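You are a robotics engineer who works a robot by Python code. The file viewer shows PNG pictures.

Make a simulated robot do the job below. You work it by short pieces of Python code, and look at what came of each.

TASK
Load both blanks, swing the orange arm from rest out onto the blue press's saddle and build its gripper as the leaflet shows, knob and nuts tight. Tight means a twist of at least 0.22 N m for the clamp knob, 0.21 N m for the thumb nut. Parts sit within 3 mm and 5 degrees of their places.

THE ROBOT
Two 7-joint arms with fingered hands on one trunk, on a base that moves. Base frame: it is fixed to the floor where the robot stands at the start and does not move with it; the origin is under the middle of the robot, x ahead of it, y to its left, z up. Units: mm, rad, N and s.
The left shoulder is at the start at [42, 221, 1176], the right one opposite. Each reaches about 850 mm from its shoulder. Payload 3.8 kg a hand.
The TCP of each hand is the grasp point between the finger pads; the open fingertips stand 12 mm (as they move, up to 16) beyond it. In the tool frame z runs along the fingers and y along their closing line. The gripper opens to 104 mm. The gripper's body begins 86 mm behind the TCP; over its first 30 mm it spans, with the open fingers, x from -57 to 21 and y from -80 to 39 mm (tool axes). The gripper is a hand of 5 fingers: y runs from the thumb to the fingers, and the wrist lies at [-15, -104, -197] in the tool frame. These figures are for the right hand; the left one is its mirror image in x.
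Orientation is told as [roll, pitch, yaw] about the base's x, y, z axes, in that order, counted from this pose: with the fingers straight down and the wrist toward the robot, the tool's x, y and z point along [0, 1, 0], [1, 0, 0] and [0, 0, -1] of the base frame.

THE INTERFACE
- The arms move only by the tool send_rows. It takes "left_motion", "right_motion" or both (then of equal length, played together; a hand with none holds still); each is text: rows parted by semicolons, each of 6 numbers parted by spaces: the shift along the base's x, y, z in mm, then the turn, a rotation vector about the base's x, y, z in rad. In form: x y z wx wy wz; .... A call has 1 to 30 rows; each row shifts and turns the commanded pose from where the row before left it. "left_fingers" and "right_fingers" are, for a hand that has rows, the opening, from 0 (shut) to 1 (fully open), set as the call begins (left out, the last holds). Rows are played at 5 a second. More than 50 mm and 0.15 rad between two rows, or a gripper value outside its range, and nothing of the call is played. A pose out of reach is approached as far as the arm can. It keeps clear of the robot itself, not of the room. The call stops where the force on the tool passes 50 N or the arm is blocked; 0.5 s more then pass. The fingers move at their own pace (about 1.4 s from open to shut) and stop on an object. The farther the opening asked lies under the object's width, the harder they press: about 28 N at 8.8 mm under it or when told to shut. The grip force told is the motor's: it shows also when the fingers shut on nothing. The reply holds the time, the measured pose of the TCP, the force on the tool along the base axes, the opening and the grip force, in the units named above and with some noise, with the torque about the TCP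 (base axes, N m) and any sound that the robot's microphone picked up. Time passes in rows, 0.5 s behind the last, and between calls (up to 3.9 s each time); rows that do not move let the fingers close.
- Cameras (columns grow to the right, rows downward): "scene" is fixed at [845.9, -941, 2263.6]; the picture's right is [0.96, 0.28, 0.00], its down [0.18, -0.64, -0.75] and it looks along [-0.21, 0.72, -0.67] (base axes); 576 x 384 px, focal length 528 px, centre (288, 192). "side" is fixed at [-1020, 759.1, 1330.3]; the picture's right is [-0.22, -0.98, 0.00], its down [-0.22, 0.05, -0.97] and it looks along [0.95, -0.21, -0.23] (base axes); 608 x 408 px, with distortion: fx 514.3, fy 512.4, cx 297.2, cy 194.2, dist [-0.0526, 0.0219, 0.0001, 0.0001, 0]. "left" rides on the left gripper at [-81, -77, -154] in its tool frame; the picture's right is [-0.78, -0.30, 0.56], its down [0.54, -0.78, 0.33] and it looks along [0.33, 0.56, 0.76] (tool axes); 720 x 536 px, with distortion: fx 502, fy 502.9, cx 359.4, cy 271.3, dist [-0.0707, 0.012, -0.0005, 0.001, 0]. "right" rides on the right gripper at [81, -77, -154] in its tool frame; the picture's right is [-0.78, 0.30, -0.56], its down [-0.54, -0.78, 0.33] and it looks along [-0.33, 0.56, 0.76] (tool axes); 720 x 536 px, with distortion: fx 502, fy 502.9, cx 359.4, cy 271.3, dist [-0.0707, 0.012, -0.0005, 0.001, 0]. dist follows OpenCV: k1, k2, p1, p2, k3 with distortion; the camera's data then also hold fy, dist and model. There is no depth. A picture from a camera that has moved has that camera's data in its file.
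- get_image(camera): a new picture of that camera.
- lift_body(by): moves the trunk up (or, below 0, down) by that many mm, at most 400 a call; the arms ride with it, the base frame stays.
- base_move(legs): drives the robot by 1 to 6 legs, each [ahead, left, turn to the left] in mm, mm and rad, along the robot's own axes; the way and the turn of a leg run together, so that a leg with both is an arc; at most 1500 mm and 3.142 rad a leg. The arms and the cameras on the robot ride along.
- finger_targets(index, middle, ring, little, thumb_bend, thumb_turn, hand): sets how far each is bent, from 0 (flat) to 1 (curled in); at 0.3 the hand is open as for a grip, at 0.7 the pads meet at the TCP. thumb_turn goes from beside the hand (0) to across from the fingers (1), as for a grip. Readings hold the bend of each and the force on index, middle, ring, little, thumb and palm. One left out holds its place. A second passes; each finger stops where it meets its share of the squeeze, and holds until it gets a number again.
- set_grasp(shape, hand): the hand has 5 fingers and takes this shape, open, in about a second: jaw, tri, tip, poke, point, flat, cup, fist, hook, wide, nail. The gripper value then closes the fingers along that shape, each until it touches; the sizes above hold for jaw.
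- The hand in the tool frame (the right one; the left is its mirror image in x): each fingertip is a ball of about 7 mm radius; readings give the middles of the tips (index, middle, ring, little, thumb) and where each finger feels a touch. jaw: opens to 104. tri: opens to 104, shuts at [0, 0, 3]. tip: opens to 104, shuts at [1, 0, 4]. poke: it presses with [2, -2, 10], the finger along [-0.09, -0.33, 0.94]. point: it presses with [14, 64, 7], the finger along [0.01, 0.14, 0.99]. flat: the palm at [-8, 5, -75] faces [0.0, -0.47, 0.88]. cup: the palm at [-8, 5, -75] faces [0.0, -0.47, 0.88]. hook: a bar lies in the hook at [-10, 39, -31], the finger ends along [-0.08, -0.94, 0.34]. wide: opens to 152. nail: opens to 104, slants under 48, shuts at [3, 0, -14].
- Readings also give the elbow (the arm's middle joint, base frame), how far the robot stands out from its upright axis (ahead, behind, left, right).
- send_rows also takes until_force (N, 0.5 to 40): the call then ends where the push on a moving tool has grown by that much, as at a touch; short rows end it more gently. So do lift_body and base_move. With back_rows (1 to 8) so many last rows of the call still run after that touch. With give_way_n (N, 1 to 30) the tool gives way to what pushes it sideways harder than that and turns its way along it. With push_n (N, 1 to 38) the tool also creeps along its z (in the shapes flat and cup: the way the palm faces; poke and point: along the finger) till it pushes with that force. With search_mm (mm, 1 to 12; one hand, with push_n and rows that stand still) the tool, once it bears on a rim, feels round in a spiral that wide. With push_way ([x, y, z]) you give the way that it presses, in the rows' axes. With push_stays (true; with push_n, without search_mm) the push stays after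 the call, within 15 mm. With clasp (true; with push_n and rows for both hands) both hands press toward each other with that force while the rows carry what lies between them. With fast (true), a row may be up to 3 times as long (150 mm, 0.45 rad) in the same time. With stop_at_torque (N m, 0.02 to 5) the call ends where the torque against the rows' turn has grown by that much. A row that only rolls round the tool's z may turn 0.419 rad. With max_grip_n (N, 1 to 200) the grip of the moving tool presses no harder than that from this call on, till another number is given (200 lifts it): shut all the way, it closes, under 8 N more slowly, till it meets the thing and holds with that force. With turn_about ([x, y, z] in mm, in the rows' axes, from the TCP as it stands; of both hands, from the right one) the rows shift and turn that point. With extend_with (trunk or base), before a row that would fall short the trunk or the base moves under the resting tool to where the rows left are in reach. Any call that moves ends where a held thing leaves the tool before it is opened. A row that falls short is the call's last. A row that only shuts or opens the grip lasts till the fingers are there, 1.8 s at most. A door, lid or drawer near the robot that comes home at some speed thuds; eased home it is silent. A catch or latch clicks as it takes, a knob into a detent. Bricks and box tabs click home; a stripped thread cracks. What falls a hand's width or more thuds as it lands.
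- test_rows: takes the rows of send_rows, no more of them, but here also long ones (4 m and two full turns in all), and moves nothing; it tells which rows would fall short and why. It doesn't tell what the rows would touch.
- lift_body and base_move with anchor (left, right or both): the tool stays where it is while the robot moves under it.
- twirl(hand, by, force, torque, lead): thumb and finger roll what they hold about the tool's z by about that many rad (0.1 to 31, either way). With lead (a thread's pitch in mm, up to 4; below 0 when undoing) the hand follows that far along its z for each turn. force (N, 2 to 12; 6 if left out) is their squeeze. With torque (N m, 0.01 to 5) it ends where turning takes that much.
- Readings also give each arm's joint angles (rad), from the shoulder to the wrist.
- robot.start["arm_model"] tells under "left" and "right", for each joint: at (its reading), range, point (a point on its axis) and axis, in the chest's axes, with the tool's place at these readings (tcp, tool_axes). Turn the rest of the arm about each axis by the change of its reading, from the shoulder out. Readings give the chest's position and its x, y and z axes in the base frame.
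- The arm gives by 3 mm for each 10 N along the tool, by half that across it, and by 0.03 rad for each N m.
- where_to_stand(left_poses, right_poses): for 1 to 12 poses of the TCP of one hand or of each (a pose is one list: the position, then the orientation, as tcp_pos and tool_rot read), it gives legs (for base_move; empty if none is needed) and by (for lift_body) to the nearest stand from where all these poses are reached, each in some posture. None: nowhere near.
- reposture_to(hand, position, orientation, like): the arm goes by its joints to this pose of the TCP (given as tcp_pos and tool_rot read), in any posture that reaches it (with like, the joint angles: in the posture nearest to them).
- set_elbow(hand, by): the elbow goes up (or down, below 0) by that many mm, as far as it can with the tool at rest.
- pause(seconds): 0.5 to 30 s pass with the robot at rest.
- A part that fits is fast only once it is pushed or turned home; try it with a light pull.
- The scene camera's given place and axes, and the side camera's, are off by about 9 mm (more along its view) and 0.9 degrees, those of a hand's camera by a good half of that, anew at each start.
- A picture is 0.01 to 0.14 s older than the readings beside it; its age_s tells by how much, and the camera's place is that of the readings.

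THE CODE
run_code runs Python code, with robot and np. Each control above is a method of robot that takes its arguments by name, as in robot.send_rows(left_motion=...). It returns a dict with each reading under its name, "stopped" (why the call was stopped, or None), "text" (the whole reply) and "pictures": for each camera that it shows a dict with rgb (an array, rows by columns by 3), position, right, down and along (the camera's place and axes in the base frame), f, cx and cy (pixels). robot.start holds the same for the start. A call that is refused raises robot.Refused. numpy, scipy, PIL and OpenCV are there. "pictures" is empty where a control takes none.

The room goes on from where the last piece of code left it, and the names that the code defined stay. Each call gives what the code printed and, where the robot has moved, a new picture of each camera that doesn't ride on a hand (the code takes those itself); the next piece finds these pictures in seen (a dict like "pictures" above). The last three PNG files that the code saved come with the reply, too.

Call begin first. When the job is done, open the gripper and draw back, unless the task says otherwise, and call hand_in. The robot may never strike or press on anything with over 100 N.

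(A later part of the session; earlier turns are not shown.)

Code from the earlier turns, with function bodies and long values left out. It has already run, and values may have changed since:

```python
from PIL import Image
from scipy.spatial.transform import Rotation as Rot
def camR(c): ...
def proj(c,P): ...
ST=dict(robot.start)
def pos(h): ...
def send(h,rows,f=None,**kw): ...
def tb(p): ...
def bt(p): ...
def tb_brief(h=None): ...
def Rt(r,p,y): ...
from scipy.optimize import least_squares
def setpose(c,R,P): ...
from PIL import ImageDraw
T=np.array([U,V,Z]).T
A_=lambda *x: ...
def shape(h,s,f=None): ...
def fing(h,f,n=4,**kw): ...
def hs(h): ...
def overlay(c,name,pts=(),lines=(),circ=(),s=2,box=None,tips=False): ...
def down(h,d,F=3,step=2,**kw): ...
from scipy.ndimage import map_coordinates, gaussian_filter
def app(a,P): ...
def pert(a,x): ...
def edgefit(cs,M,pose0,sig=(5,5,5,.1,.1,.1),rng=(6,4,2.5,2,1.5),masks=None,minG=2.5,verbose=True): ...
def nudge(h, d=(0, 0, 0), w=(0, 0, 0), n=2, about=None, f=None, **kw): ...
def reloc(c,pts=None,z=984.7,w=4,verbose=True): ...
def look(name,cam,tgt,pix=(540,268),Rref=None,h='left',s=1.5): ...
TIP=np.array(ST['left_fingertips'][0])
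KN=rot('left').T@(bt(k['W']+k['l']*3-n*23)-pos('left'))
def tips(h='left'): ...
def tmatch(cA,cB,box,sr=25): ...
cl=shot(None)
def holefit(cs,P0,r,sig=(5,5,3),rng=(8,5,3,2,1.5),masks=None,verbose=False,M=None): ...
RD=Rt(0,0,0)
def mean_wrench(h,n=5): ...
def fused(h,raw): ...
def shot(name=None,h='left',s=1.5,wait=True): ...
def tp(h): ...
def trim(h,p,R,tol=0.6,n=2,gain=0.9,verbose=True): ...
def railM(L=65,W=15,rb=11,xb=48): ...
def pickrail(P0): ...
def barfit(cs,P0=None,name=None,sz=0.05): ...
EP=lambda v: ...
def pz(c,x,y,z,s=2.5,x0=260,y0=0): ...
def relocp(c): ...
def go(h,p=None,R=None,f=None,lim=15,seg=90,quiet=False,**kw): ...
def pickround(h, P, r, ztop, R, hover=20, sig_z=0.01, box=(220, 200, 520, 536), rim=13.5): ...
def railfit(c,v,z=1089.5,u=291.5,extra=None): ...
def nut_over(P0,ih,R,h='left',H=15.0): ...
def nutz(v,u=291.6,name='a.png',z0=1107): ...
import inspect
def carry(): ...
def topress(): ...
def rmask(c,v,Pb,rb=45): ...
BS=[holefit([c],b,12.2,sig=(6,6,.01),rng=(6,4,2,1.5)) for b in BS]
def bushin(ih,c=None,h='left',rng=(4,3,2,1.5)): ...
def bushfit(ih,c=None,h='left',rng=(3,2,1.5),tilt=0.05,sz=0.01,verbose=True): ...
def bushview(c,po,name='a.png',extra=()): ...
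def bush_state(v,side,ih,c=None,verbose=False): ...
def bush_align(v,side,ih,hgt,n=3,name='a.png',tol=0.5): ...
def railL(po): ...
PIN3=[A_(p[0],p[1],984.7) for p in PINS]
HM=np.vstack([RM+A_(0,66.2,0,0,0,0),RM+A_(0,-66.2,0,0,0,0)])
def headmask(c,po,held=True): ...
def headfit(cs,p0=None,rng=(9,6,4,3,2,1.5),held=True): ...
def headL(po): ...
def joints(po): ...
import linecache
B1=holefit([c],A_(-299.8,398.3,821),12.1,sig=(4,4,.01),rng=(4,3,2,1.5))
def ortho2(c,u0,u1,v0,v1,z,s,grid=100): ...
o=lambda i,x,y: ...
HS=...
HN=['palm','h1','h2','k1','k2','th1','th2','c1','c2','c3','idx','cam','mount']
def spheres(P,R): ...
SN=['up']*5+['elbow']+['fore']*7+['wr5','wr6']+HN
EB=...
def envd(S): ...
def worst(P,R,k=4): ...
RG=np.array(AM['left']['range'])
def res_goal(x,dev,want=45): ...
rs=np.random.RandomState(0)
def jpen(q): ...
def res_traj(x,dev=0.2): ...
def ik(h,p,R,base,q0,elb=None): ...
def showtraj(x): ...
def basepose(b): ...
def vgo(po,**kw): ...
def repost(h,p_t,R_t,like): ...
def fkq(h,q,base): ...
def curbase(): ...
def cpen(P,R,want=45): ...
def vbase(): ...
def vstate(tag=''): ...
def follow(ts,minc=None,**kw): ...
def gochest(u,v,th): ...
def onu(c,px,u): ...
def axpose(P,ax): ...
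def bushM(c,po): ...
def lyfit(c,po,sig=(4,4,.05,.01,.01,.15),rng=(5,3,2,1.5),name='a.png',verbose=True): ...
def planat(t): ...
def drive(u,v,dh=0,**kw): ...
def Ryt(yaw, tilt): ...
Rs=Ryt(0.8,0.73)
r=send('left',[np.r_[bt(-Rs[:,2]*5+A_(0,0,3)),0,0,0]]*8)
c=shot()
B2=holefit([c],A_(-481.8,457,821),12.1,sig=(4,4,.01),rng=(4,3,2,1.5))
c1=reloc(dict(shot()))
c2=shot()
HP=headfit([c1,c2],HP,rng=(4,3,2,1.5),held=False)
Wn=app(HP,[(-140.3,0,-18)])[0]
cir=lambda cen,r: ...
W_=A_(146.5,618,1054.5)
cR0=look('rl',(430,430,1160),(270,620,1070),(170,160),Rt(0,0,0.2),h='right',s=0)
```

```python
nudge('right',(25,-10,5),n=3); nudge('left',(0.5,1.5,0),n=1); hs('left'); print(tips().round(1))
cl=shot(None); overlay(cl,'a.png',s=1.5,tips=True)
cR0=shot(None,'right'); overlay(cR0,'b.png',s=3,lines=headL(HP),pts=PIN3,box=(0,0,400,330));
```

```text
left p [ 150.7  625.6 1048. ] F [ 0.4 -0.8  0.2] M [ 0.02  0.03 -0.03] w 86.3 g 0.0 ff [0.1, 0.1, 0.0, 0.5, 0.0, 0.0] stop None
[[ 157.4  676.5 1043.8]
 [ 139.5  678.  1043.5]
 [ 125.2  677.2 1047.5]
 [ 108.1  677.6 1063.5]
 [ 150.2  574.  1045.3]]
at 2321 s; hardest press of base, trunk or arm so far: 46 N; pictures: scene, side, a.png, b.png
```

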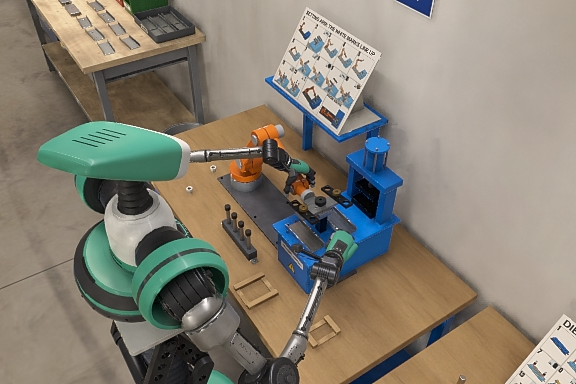

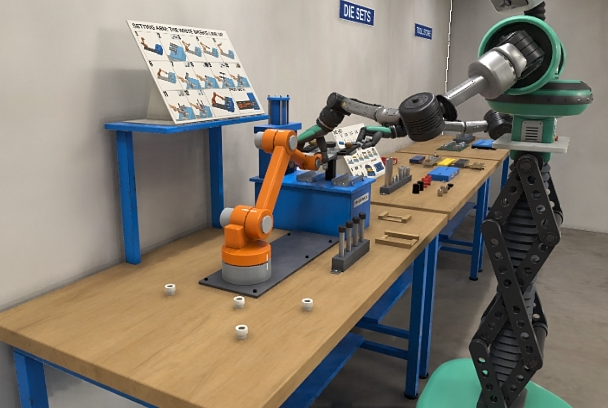

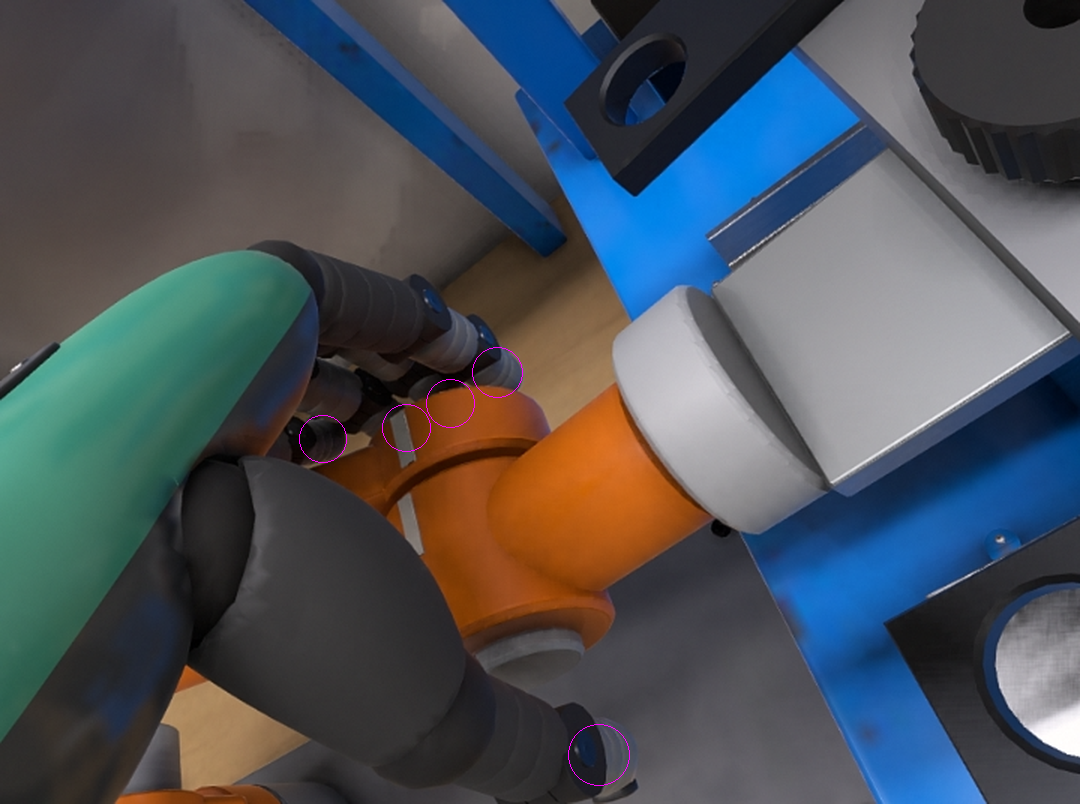

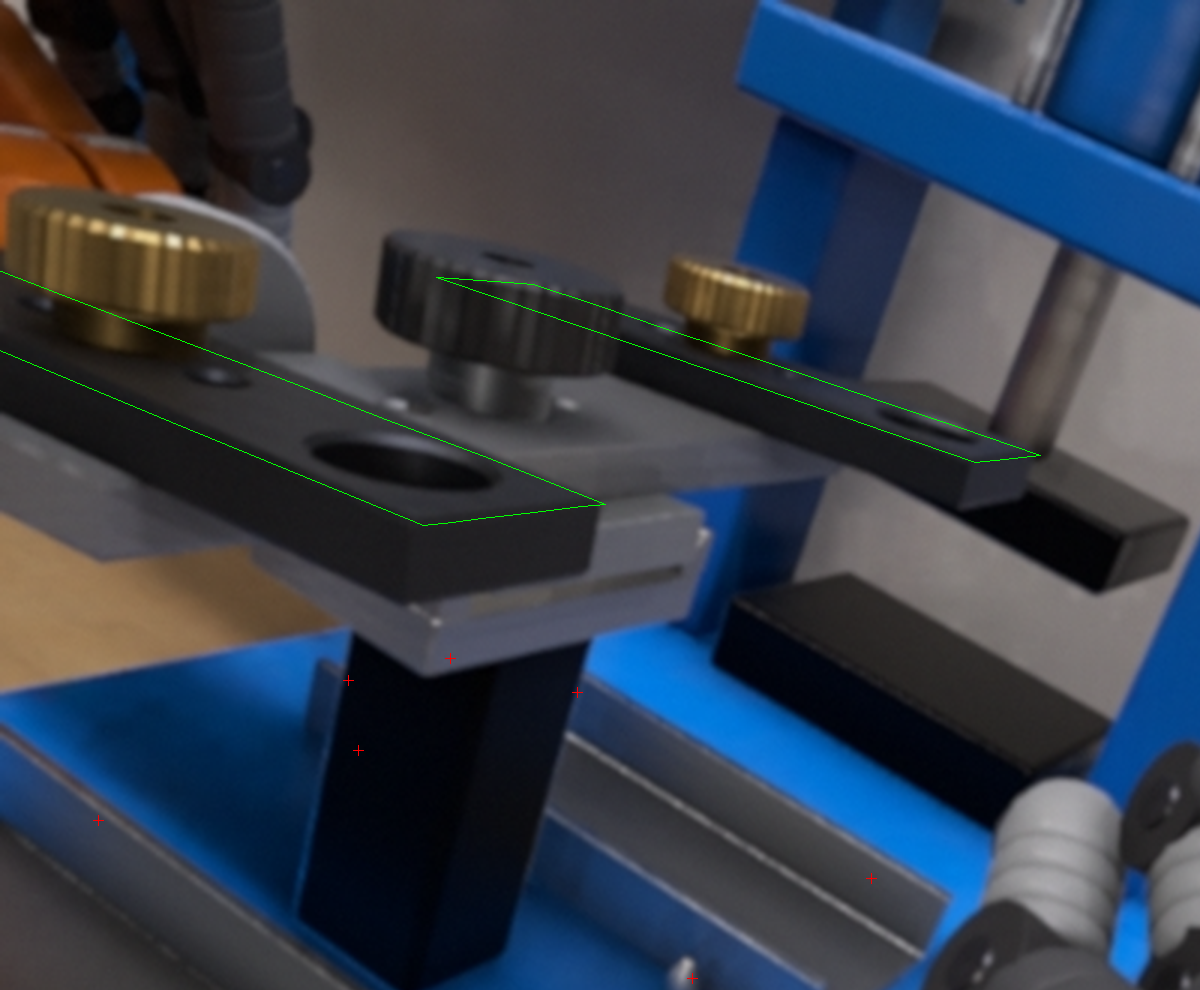

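```python
nudge('left',(1.0,0,-5),n=3); hs('left')
# shift the right camera so that it agrees with the head pose measured by the left one
mR=np.full((536,720),255,np.uint8); mR[240:,325:]=0
pR=edgefit([cR0],HM,HP,sig=(4,3,2,1e-3,2e-3,1e-3),rng=(7,5,3,2,1.5),masks=[mR],minG=1.5); offR=HP[1]-pR[1]; print(offR)
def trk(po,name=None):
    c=shot(None,'right',wait=False); c=setpose(dict(c),camR(cR0),np.array(cR0['position'])+bt(offR))
    best=None
    for dz,du,dp in ((0,0,0),(2.5,0.3,-0.008),(-0.3,1.2,0.018),(-2.5,0,0.017)):
        p_=edgefit([c],HM,pert(po,A_(du,0,dz,0,dp,0)),sig=(4,1.0,4,2e-3,.04,2e-3),rng=(4,3,2,1.5),masks=[mR],minG=1.5,verbose=False)
        g_=gaussian_filter(c['rgb'].astype('f4').mean(2),0.8); G_=np.hypot(*np.gradient(g_)); xy=proj(c,bt(app(p_,HM[:,:3]))); sc=np.minimum(map_coordinates(G_,[xy[:,1],xy[:,0]],order=1,mode='constant'),4).mean()
        if best is None or sc>best[0]: best=(sc,p_)
    p_=best[1]
    if name: overlay(c,name,s=3,lines=headL(p_),box=(0,0,400,330))
    return p_
def hrep(p_): 
    e=np.degrees(Rot.from_matrix(p_[0]).as_euler('xyz')); return 'head %s pitch %.1f W %s'%(p_[1].round(1),e[1],app(p_,[(-140.3,0,-18)])[0][[0,2]].round(1))
HT=trk(HP); print(hrep(HT))
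fing('left',0.0,n=8,max_grip_n=7); hs('left'); print(tips().round(1)); HT=trk(HT,'b.png'); print(hrep(HT))
cl=shot(None); overlay(cl,'a.png',s=1.5,tips=True);
```

```text
left p [ 153.1  625.  1043.9] F [-0.7  1.   0.1] M [-0.05  0.05 -0.01] w 86.3 g 0.0 ff [0.0, 0.0, 0.1, 0.6, 0.0, 0.0] stop None
fit pos [ 278.71  622.49 1090.51] rpy(deg) [ 0.12 -7.71  0.83] n 289 / 552 med 0.50
[ 4.137 -4.556  0.728]
head [ 281.1  619.  1091.1] pitch -7.0 W [ 144.1 1056.1]
left p [ 152.5  627.2 1042.6] F [-0.3  4.2  0.8] M [-0.16  0.14 -0.27] w 56.0 g 7.1 ff [2.9, 1.5, 0.9, 6.6, 7.6, 0.0] stop None
[[ 158.6  659.7 1037.6]
 [ 141.2  660.3 1037.6]
 [ 124.6  660.4 1043. ]
 [ 111.1  675.  1055.9]
 [ 152.9  588.1 1039.9]]
head [ 280.4  618.7 1091.5] pitch -6.7 W [ 143.1 1057.3]
at 2325 s; hardest press of base, trunk or arm so far: 46 N; pictures: scene, side, b.png, a.png
```

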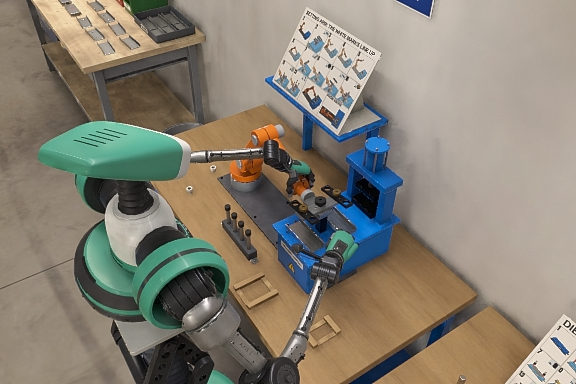

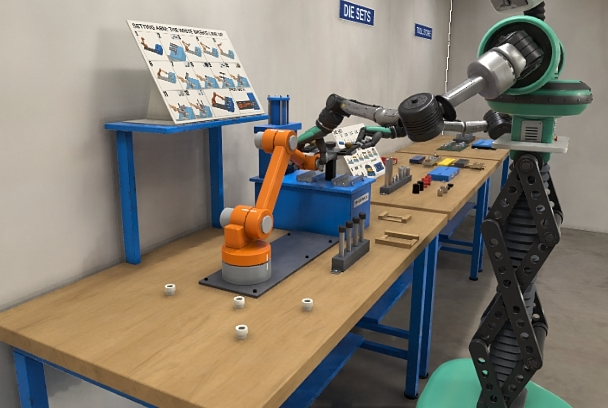

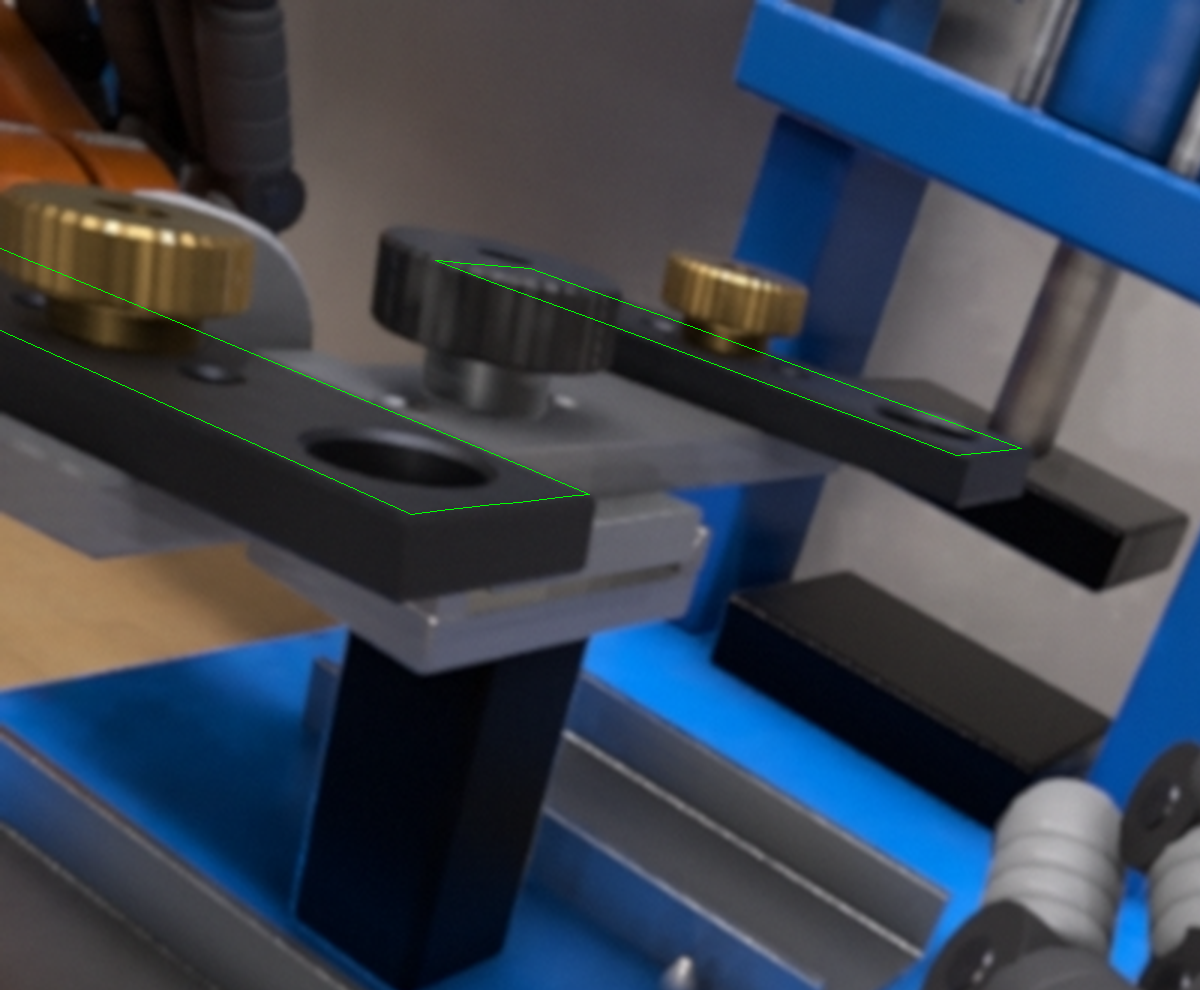

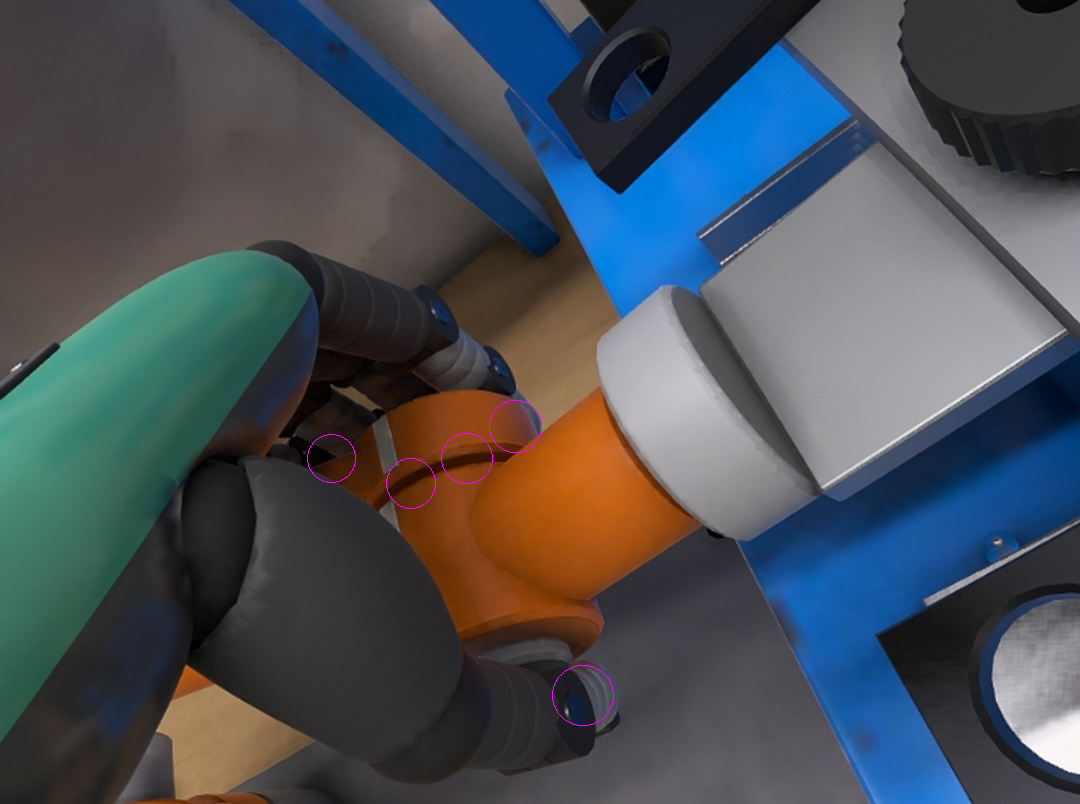

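```python
cT=shot(None,'right'); Pn=app(HP,[(0,-66.2,12)])[0]; Ph=app(HP,[(48,-66.2,0)])[0]
Jf=lambda P_:np.array([(proj(cT,bt(P_+d))-proj(cT,bt(P_)))[0] for d in (A_(1,0,0),A_(0,0,1))]).T
def trk2():
    c=shot(None,'right',wait=False); s0=tmatch(cT,c,(230,195,290,235),8)
    a=np.linalg.solve(Jf(Pn),tmatch(cT,c,(30,58,88,112),55)-s0); b=np.linalg.solve(Jf(Ph),tmatch(cT,c,(98,138,200,180),50)-s0)
    return c,a,b
def rep2():
    c,a,b=trk2(); F_=tb(ST['left_force'])
    print(tp('left')[1].round(1),'F',F_.round(1),'w',ST['left_width'],ST['left_finger forces'],'nut',a.round(1),'hole',b.round(1),ST['stopped']); return c,a,b,F_
nudge('left',(0,1,0),n=1); fing('left',0.0,n=4,max_grip_n=200); c,a,b,F_=rep2()
for i in range(7):
    an=np.radians(24); nn=A_(np.sin(an),0,np.cos(an)); dd=A_(np.cos(an),0,-np.sin(an))
    corr=A_(0,1,0)*np.clip(F_[1]*.2,-.8,.8)+dd*np.clip((F_@dd)*.15,-.7,.7)
    r=nudge('left',nn*(3 if i<3 else 2.2)+corr,n=1); c,a,b,F_=rep2()
    if r['stopped'] or F_@nn<-37: break
overlay(c,'b.png',s=3,box=(0,0,400,330)); cl=shot(None,wait=False); overlay(cl,'a.png',s=1.5,tips=True);
```

```text
[ 152.3  627.2 1042.4] F [ 0.1  0.8 -2.1] w 49.5 [13.8, 7.2, 4.2, 6.3, 30.8, 0.0] nut [0.3 0. ] hole [0.3 0.1] None
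[ 153.   626.8 1043.1] F [-0.5 -1.  -4.9] w 49.3 [13.7, 7.2, 4.0, 5.5, 31.2, 0.0] nut [ 0.1 -0. ] hole [0.6 0. ] None
[ 153.8  626.7 1042.7] F [-3.2 -1.7 -8.2] w 48.8 [13.6, 7.2, 4.2, 4.8, 31.5, 0.0] nut [ 0.3 -0. ] hole [ 0.3 -0.1] None
[ 153.1  626.5 1043.7] F [ -3.1   0.2 -11.7] w 48.5 [13.8, 7.1, 4.4, 4.2, 31.0, 0.0] nut [-0.1  0.1] hole [-0.  -0.1] None
[ 153.9  626.1 1044.2] F [ -5.8   0.8 -15. ] w 48.3 [14.2, 7.4, 4.9, 2.2, 29.5, 0.1] nut [-0.  0.] hole [ 0.5 -0.1] None
[ 154.2  626.1 1044. ] F [ -7.1  -0.7 -17.6] w 48.2 [14.0, 7.1, 4.1, 2.1, 29.9, 0.1] nut [0.1 0. ] hole [ 0.6 -0.1] None
[ 154.2  625.9 1044.1] F [ -6.9   1.3 -19.5] w 48.0 [14.1, 7.3, 3.7, 2.9, 29.5, 0.0] nut [-0.   0.1] hole [ 0.5 -0.1] None
[ 154.4  626.5 1044.4] F [ -9.   -0.8 -20.9] w 47.9 [13.8, 6.8, 3.3, 2.2, 30.3, 0.1] nut [-0.6  0.1] hole [ 0.5 -0. ] None
at 2330 s; hardest press of base, trunk or arm so far: 46 N; pictures: scene, side, b.png, a.png
```

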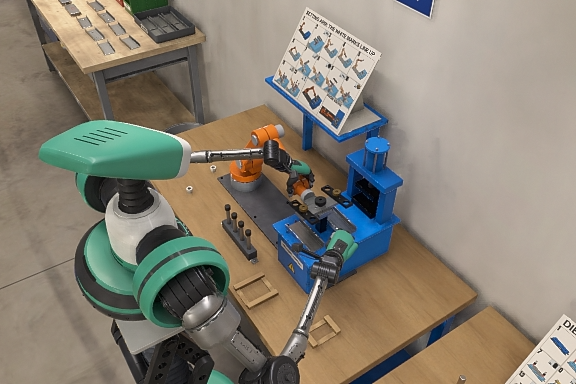

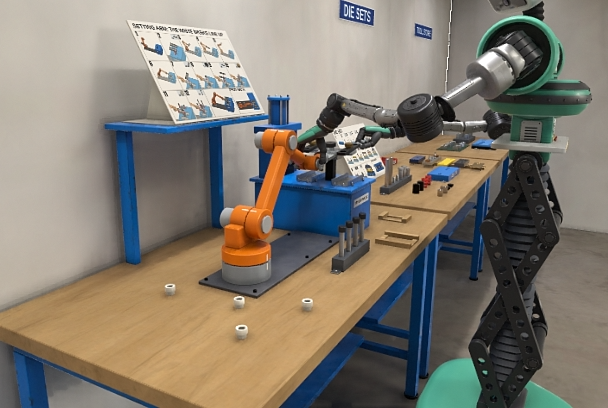

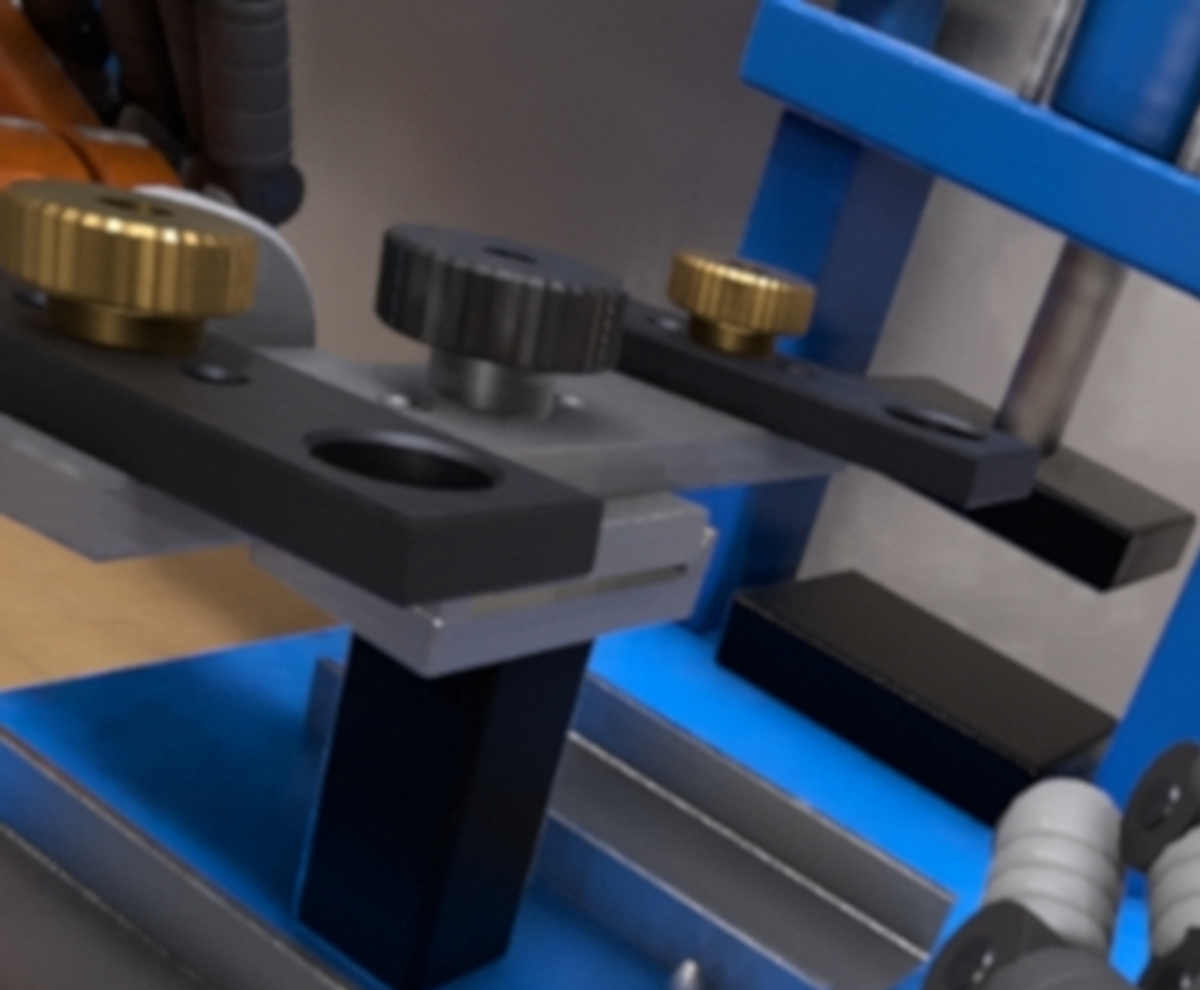

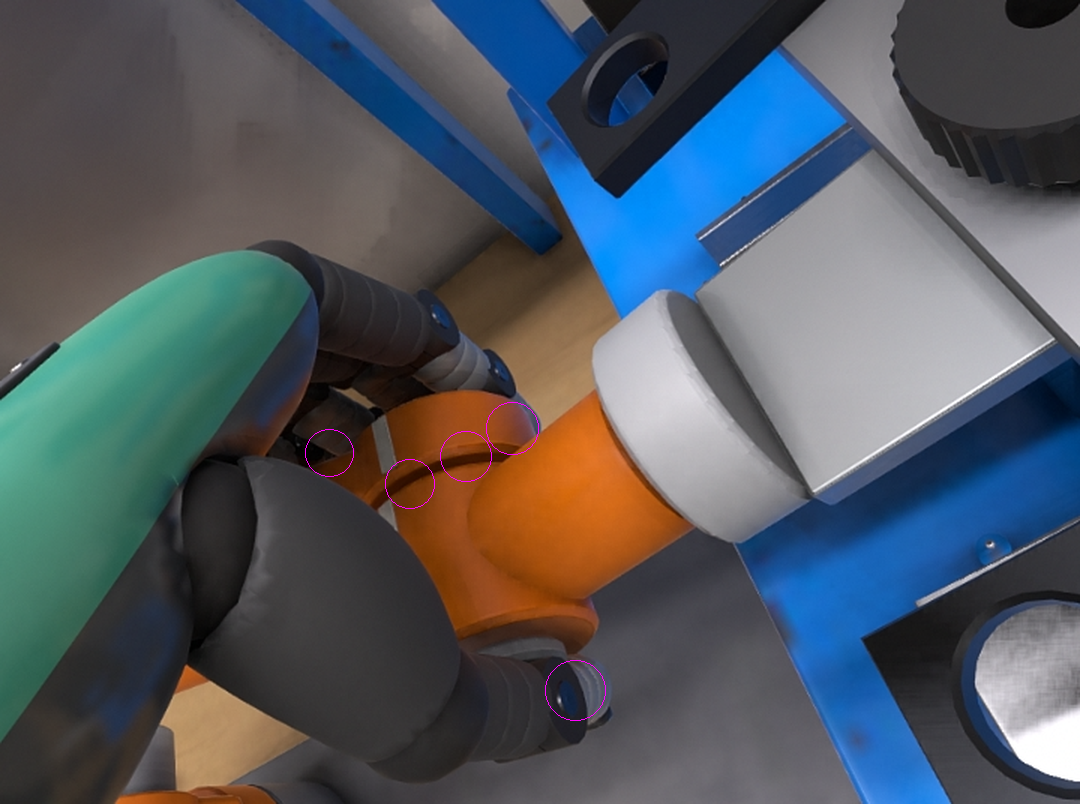

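```python
p_start=A_(154.4,626.3,1044.4)
for i in range(8):
    corr=A_(0,1,0)*np.clip(F_[1]*.2,-.8,.8)+dd*np.clip((F_@dd)*.15,-.7,.7)
    r=nudge('left',nn*2.5+corr,n=1); c,a,b,F_=rep2()
    if r['stopped'] or F_@nn<-38 or (tp('left')[1]-p_start)@nn>9: break
overlay(c,'b.png',s=3,box=(0,0,400,330)); cl=shot(None,wait=False); overlay(cl,'a.png',s=1.5,tips=True);
```

```text
[ 154.9  625.9 1045.4] F [ -7.9  -0.8 -24.8] w 47.7 [14.0, 7.2, 3.6, 1.7, 29.4, 0.0] nut [-0.5  0.2] hole [ 0.5 -0. ] None
[ 157.7  625.7 1048.4] F [ -7.1   0.8 -22.8] w 47.5 [14.3, 7.5, 4.0, 0.7, 27.9, 0.1] nut [-0.4  0.2] hole [ 0.1 -0.2] None
[ 159.4  626.4 1054.2] F [ -6.6  -1.7 -18.8] w 47.3 [14.3, 7.6, 3.8, 0.0, 26.4, 0.0] nut [0.4 0.3] hole [0.8 0. ] None
at 2332 s; hardest press of base, trunk or arm so far: 46 N; pictures: scene, side, b.png, a.png
```

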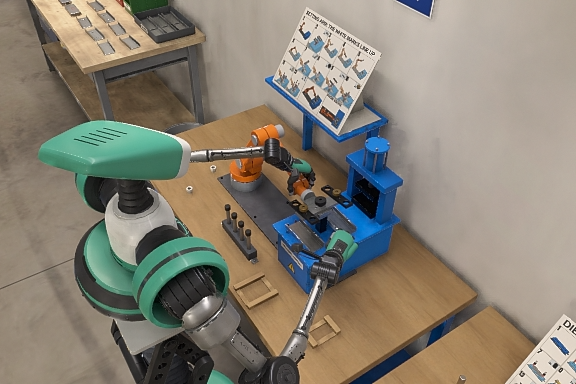

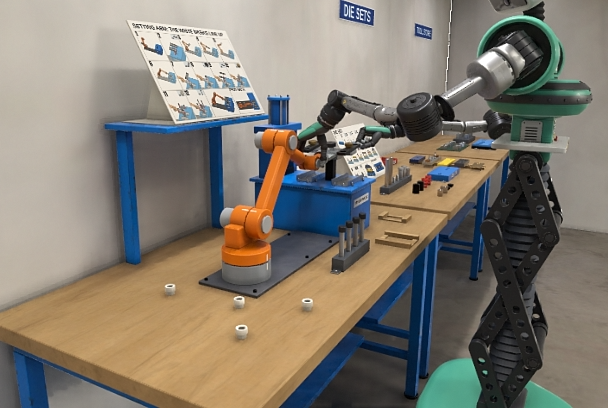

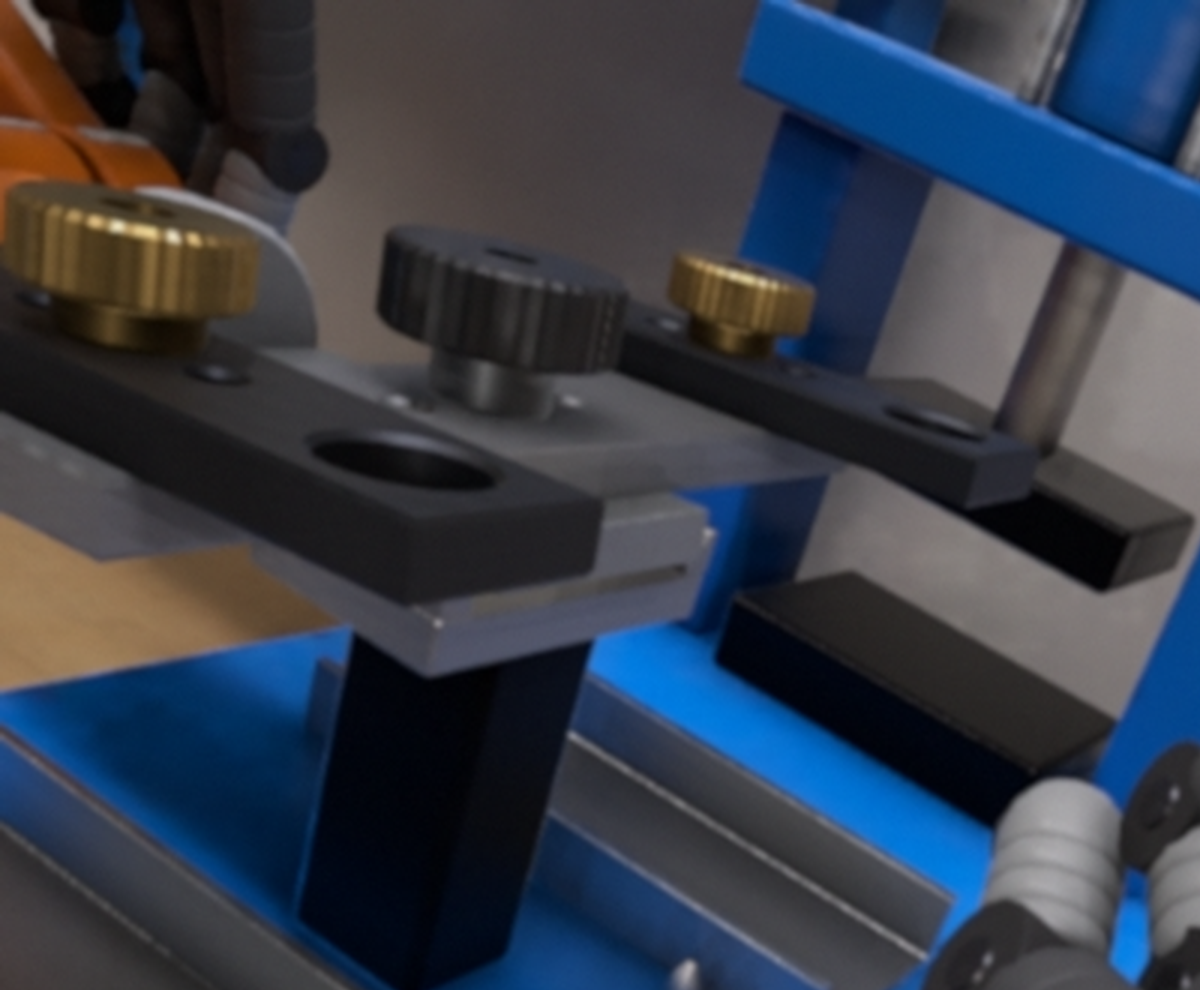

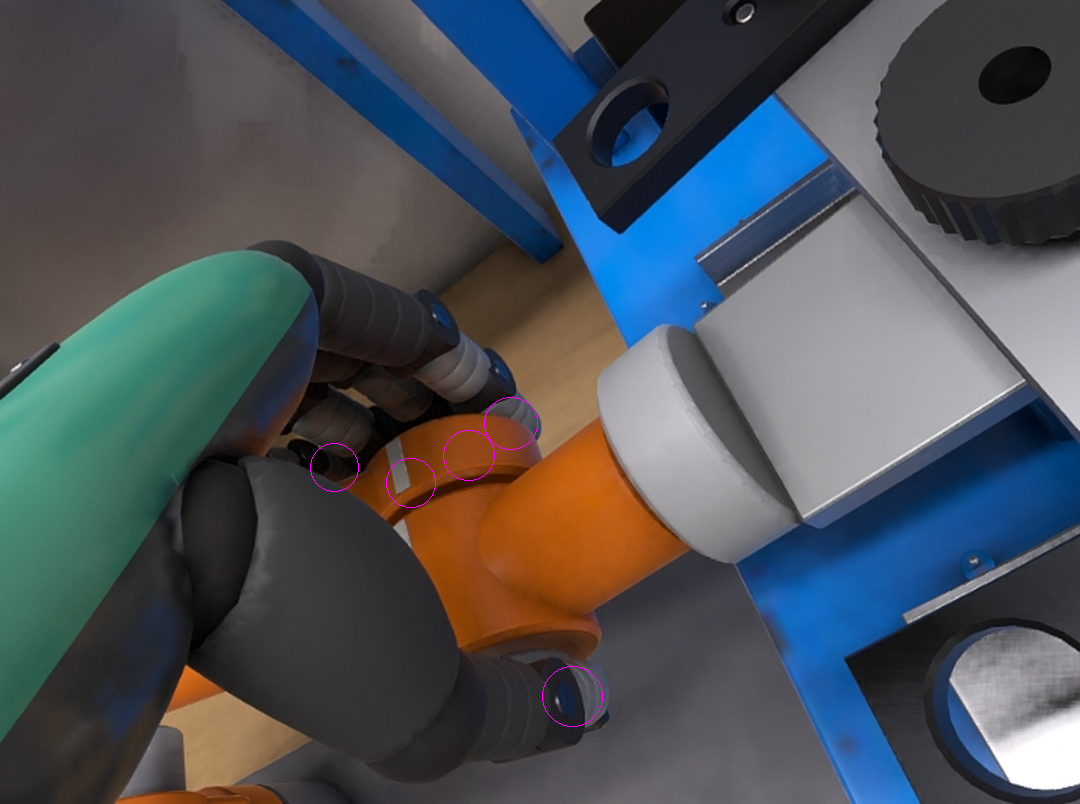

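```python
for i in range(6):
    F_=tb(ST['left_force'])
    if F_@nn>-3: break
    r=nudge('left',-nn*np.clip(-(F_@nn)*0.5,1,6)+A_(0,np.clip(F_[1]*.15,-.5,.5),0),n=2); c,a,b,F_=rep2()
fing('left',0.88,n=5); hs('left'); r=nudge('left',(0,0,80),n=8,until_force=4); hs('left'); c,a,b,F_=rep2()
go('left',(100,500,1200),RD,step=25); shape('left','fist'); print(ST['left_fingertips'])
go('right',(530,480,1180),Rt(0,0,0.2),step=25)
HS_tip=HS.copy(); HN_tip=list(HN)
fs=[[15,-45,-128,42],[0,5,-92,22],[35,0,-95,22]]+[[x,y,z,r_] for x in (-12,6,24) for y,z,r_ in ((29,-24,12),(5,-23,11),(28,-50,12))]+[[44,22,-38,11],[44,3,-38,11],[46,18,-72,12],[-12,-35,-80,18],[-15,-25,-50,14],[-8,-15,-28,13],[-81,-77,-154,32],[-40,-80,-160,22]]
HS_fist=np.array(fs,float); HN_fist=['palm','h1','h2']+['f%d'%i for i in range(9)]+['l1','l2','l3','th1','th2','th3','cam','mount']
def usehand(S_h,N_h):
    global HS,HN,SN
    HS=S_h; HN=list(N_h); SN=['up']*5+['elbow']+['fore']*7+['wr5','wr6']+HN
usehand(HS_fist,HN_fist)
c=look('fist',(420,380,1330),tb(pos('left'))+A_(0,-20,70),(250,170),Rt(0,0.5,0.9),h='right',s=0)
im=Image.fromarray(c['rgb']).resize((1440,1072),Image.LANCZOS); d=ImageDraw.Draw(im); tp_=tp('left')
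for s_ in HS:
    P_=app(tp_,[s_[:3]])[0]; x,y=proj(c,bt(P_))[0]*2; r_=s_[3]*502*2/np.linalg.norm(P_-tb(c['position'])); d.ellipse([x-r_,y-r_,x+r_,y+r_],outline=(255,0,255))
x,y=proj(c,bt(app(tp_,[KN])[0]))[0]*2; d.ellipse([x-4,y-4,x+4,y+4],fill=(255,0,0)); im.save('a.png')
```

```text
[ 159.2  626.5 1053.9] F [ -5.5  -1.1 -11.9] w 47.3 [14.2, 7.4, 3.8, 0.8, 26.8, 0.0] nut [0.5 0.3] hole [0.8 0.1] None
[ 158.7  626.3 1053.6] F [-3.   0.3 -4.3] w 47.0 [14.6, 7.7, 4.0, 1.3, 27.1, 0.0] nut [0.8 0.1] hole [0.9 0. ] None
[ 158.8  626.2 1053.7] F [-1.3 -0.6  1.6] w 47.0 [14.3, 7.8, 4.0, 1.4, 27.7, 0.0] nut [1.5 0.2] hole [0.9 0. ] None
left p [ 159.   627.5 1051.2] F [-0.3  0.7  0.1] M [0.01 0.01 0.02] w 93.3 g 0.1 ff [0.0, 0.1, 0.0, 0.0, 0.0, 0.0] stop None
left p [ 159.2  625.7 1132.5] F [-0.5 -0.  -0.9] M [-0.01  0.03 -0.02] w 93.3 g 0.1 ff [0.0, 0.0, 0.0, 0.1, 0.1, 0.0] stop None
[ 159.1  626.  1133.5] F [-0.5 -0.  -0.9] w 93.3 [0.0, 0.0, 0.0, 0.1, 0.1, 0.0] nut [0.7 0.1] hole [ 0.2 -0.1] None
left at [ 101.3  499.2 1198.7] err 2.0 0.008 clear (205, 'wrist-orange2') elb [-114.  153. 1302.] q [0.74, 1.164, -0.595, 2.119, 0.967, -1.412, 0.745]
[[-5.3, -6.3, -57.4], [10.1, -8.3, -52.2], [24.1, -10.3, -57.3], [37.4, -9.4, -61.0], [-21.0, 20.4, -18.6]]
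right at [ 531.6  481.1 1178.3] err 2.5 0.005 clear (328, 'cam-orange4') elb [ 787.  185. 1222.] q [0.63, 0.792, -0.539, 2.183, 0.744, -1.583, 0.63]
fist tcp [ 285.  484. 1245.] [ 0.379 -0.689  1.024]
right at [ 284.4  485.2 1244.1] err 2.0 0.005 clear (228, 'wrist-orange4') elb [ 676.  224. 1167.] q [0.614, 0.351, -0.564, 1.808, 1.466, -0.929, -0.372]
at 2352 s; hardest press of base, trunk or arm so far: 46 N; pictures: scene, side, a.png
```

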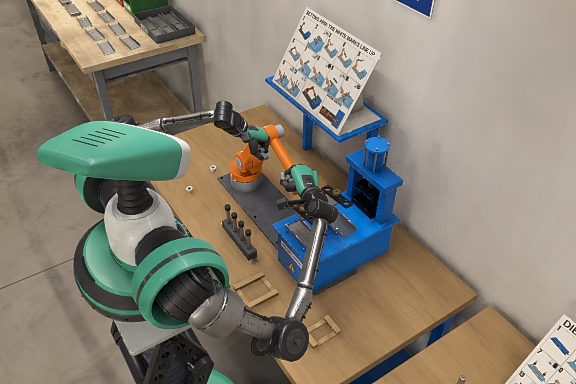

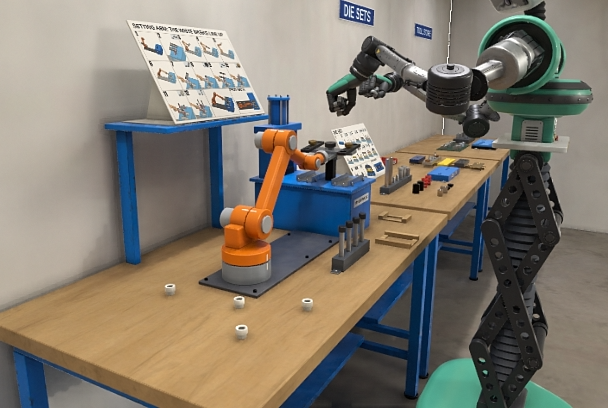

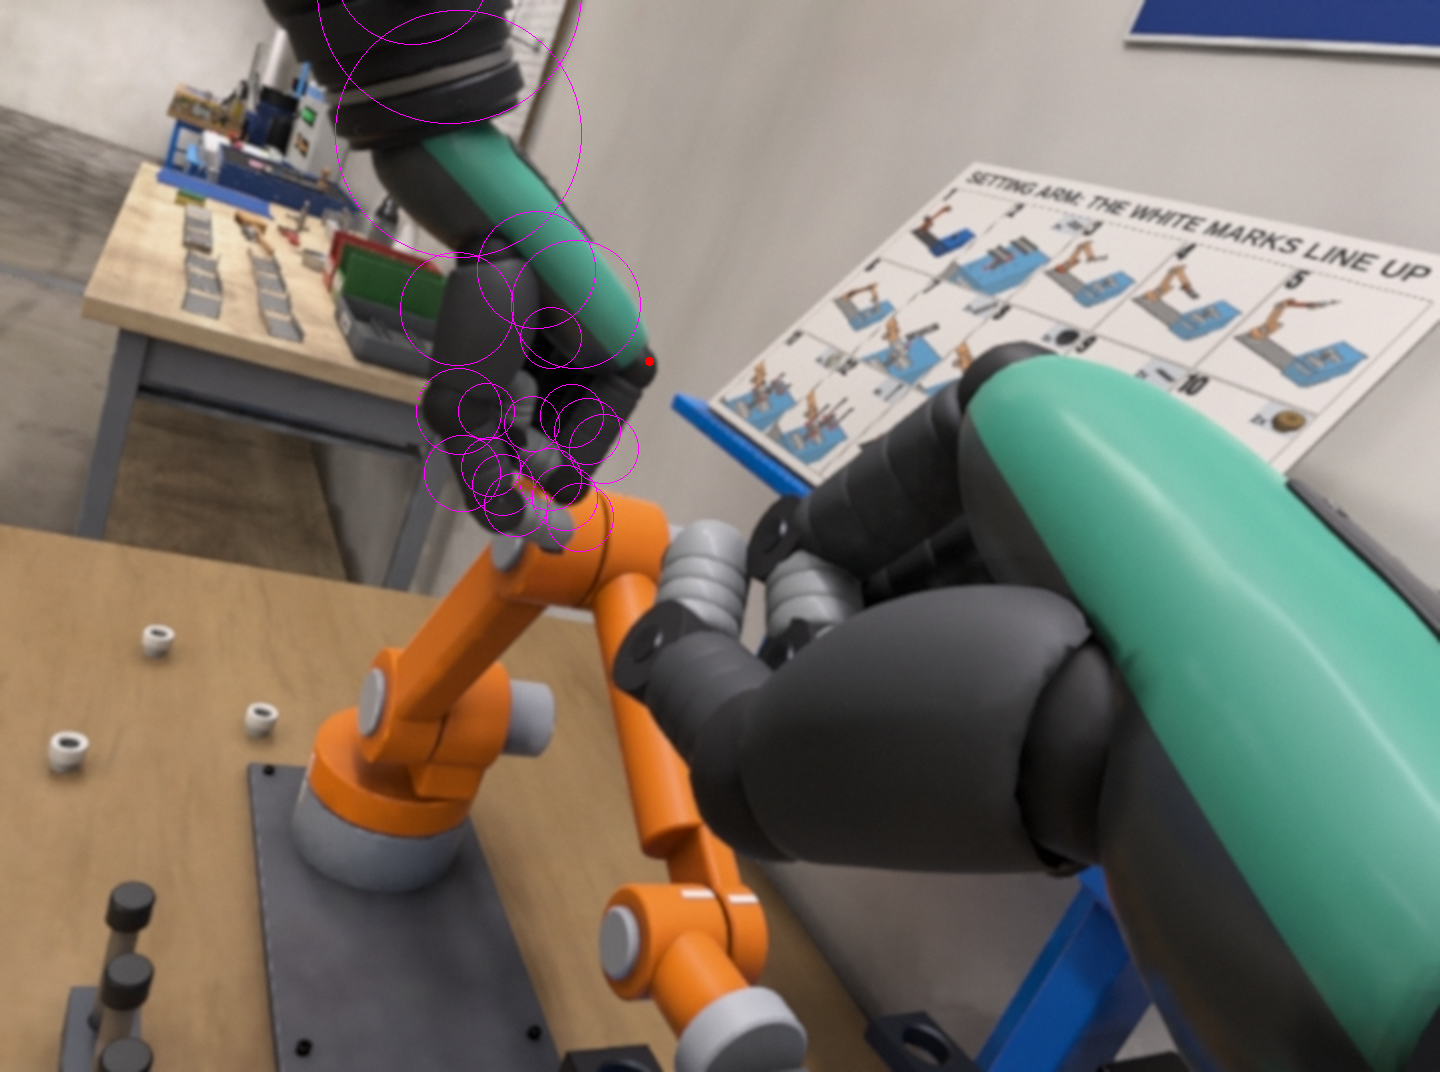

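```python
go('right',(530,480,1200),Rt(0,0,0.2),step=25,quiet=True)
HS_fist=np.vstack([HS_fist,[[-21,20,-19,9],[-20,-3,-22,11]]]); HN_fist+=['th4','th5']; usehand(HS_fist,HN_fist)
EB['blank']=((212,512,974),(368,727,993))
NB=A_(0,np.cos(0.49),-np.sin(0.49)); HD=A_(0,np.sin(0.49),np.cos(0.49)); KC=KN-HD*6+A_(4,0,0)
def res_f(x,ang):
    q=x[:7]; base=A_(x[7]*100,x[8]*100,0,x[9]*100); P,R=fkq('left',q,base); n=R@NB
    D,N=envd(spheres(P,R)); W=np.full(D.shape,45.0); W[N.index('or3'),15:]=-100; W[N.index('or4'),15:]=-100; W[N.index('or3'),[14,15]]=15
    for k in ('top','body','blank','head'): W[N.index(k),15:]=25
    W[N.index('plung')]=60
    P2=P-n*15; D2,_=envd(spheres(P2,R)); D=np.minimum(D,D2)
    cp=P[7]+R@KC; nd=A_(np.sin(ang),0,np.cos(ang))
    return np.r_[(cp-(A_(146.5,618,1054.5)-23*nd))*[1,0.3,1],(n-nd)*A_(150,200,150),np.maximum(0,W-D).ravel()*0.5,jpen(q),max(0,base[1]-10),max(0,base[3]-1377),(base[3]-1377)*0.03,(base[0]-330)*0.01]
for ang in (0.15,0.25,0.35):
    best=None
    for i in range(3):
        x0=np.r_[A_(0.3,0.7,-0.3,1.8,0.5,-0.5,0.5)+rs.randn(7)*0.4,2.5,0,13.5]; x0[:7]=np.clip(x0[:7],RG[:,0]+.1,RG[:,1]-.1)
        r=least_squares(res_f,x0,args=(ang,),max_nfev=50)
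        if best is None or r.cost<best.cost: best=r
    x=best.x; base=A_(x[7]*100,x[8]*100,0,x[9]*100); P,R=fkq('left',x[:7],base); print(ang,round(best.cost),x[:7].round(2),base.round(),'tcp',P[7].round(),'el',P[3].round(),'wr',P[5].round(),'hd',(R@HD).round(2),'n',(R@NB).round(2),[w for w in worst(P,R,30) if 'or3' not in w[1] and 'or4' not in w[1]][:6]); globals()['XF%d'%round(ang*100)]=x
```

```text
0.15 385 [ 1.    0.29 -2.06  0.39  1.34  0.92  0.28] [ 306.   10.    0. 1366.] tcp [151. 714. 957.] el [  27.  284. 1198.] wr [ 22. 533. 983.] hd [ 0.52  0.85 -0.1 ] n [ 0.19 -0.    0.98] [(5, 'th4-top'), (14, 'f0-top'), (14, 'th5-top'), (18, 'f1-top'), (22, 'cam-top'), (24, 'th4-body')]
0.25 264 [ 0.86  0.36 -1.41  0.55  0.74  0.7   0.19] [ 284.   10.    0. 1371.] tcp [146. 712. 955.] el [ -11.  267. 1189.] wr [ 22. 530. 992.] hd [ 0.5   0.85 -0.15] n [ 0.28 -0.    0.96] [(7, 'th4-top'), (13, 'f0-top'), (18, 'th5-top'), (21, 'f1-top'), (24, 'cam-top'), (24, 'th4-body')]
0.35 184 [ 0.82  0.34 -1.14  0.41  0.33  0.72  0.33] [ 330.    2.    0. 1377.] tcp [140. 711. 955.] el [  38.  258. 1192.] wr [  23.  525. 1000.] hd [ 0.47  0.87 -0.18] n [ 0.36 -0.    0.93] [(11, 'th4-top'), (15, 'f0-top'), (23, 'th5-top'), (25, 'cam-top'), (26, 'f1-top'), (27, 'th4-body')]
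at 2357 s; hardest press of base, trunk or arm so far: 46 N; pictures: scene, side
```

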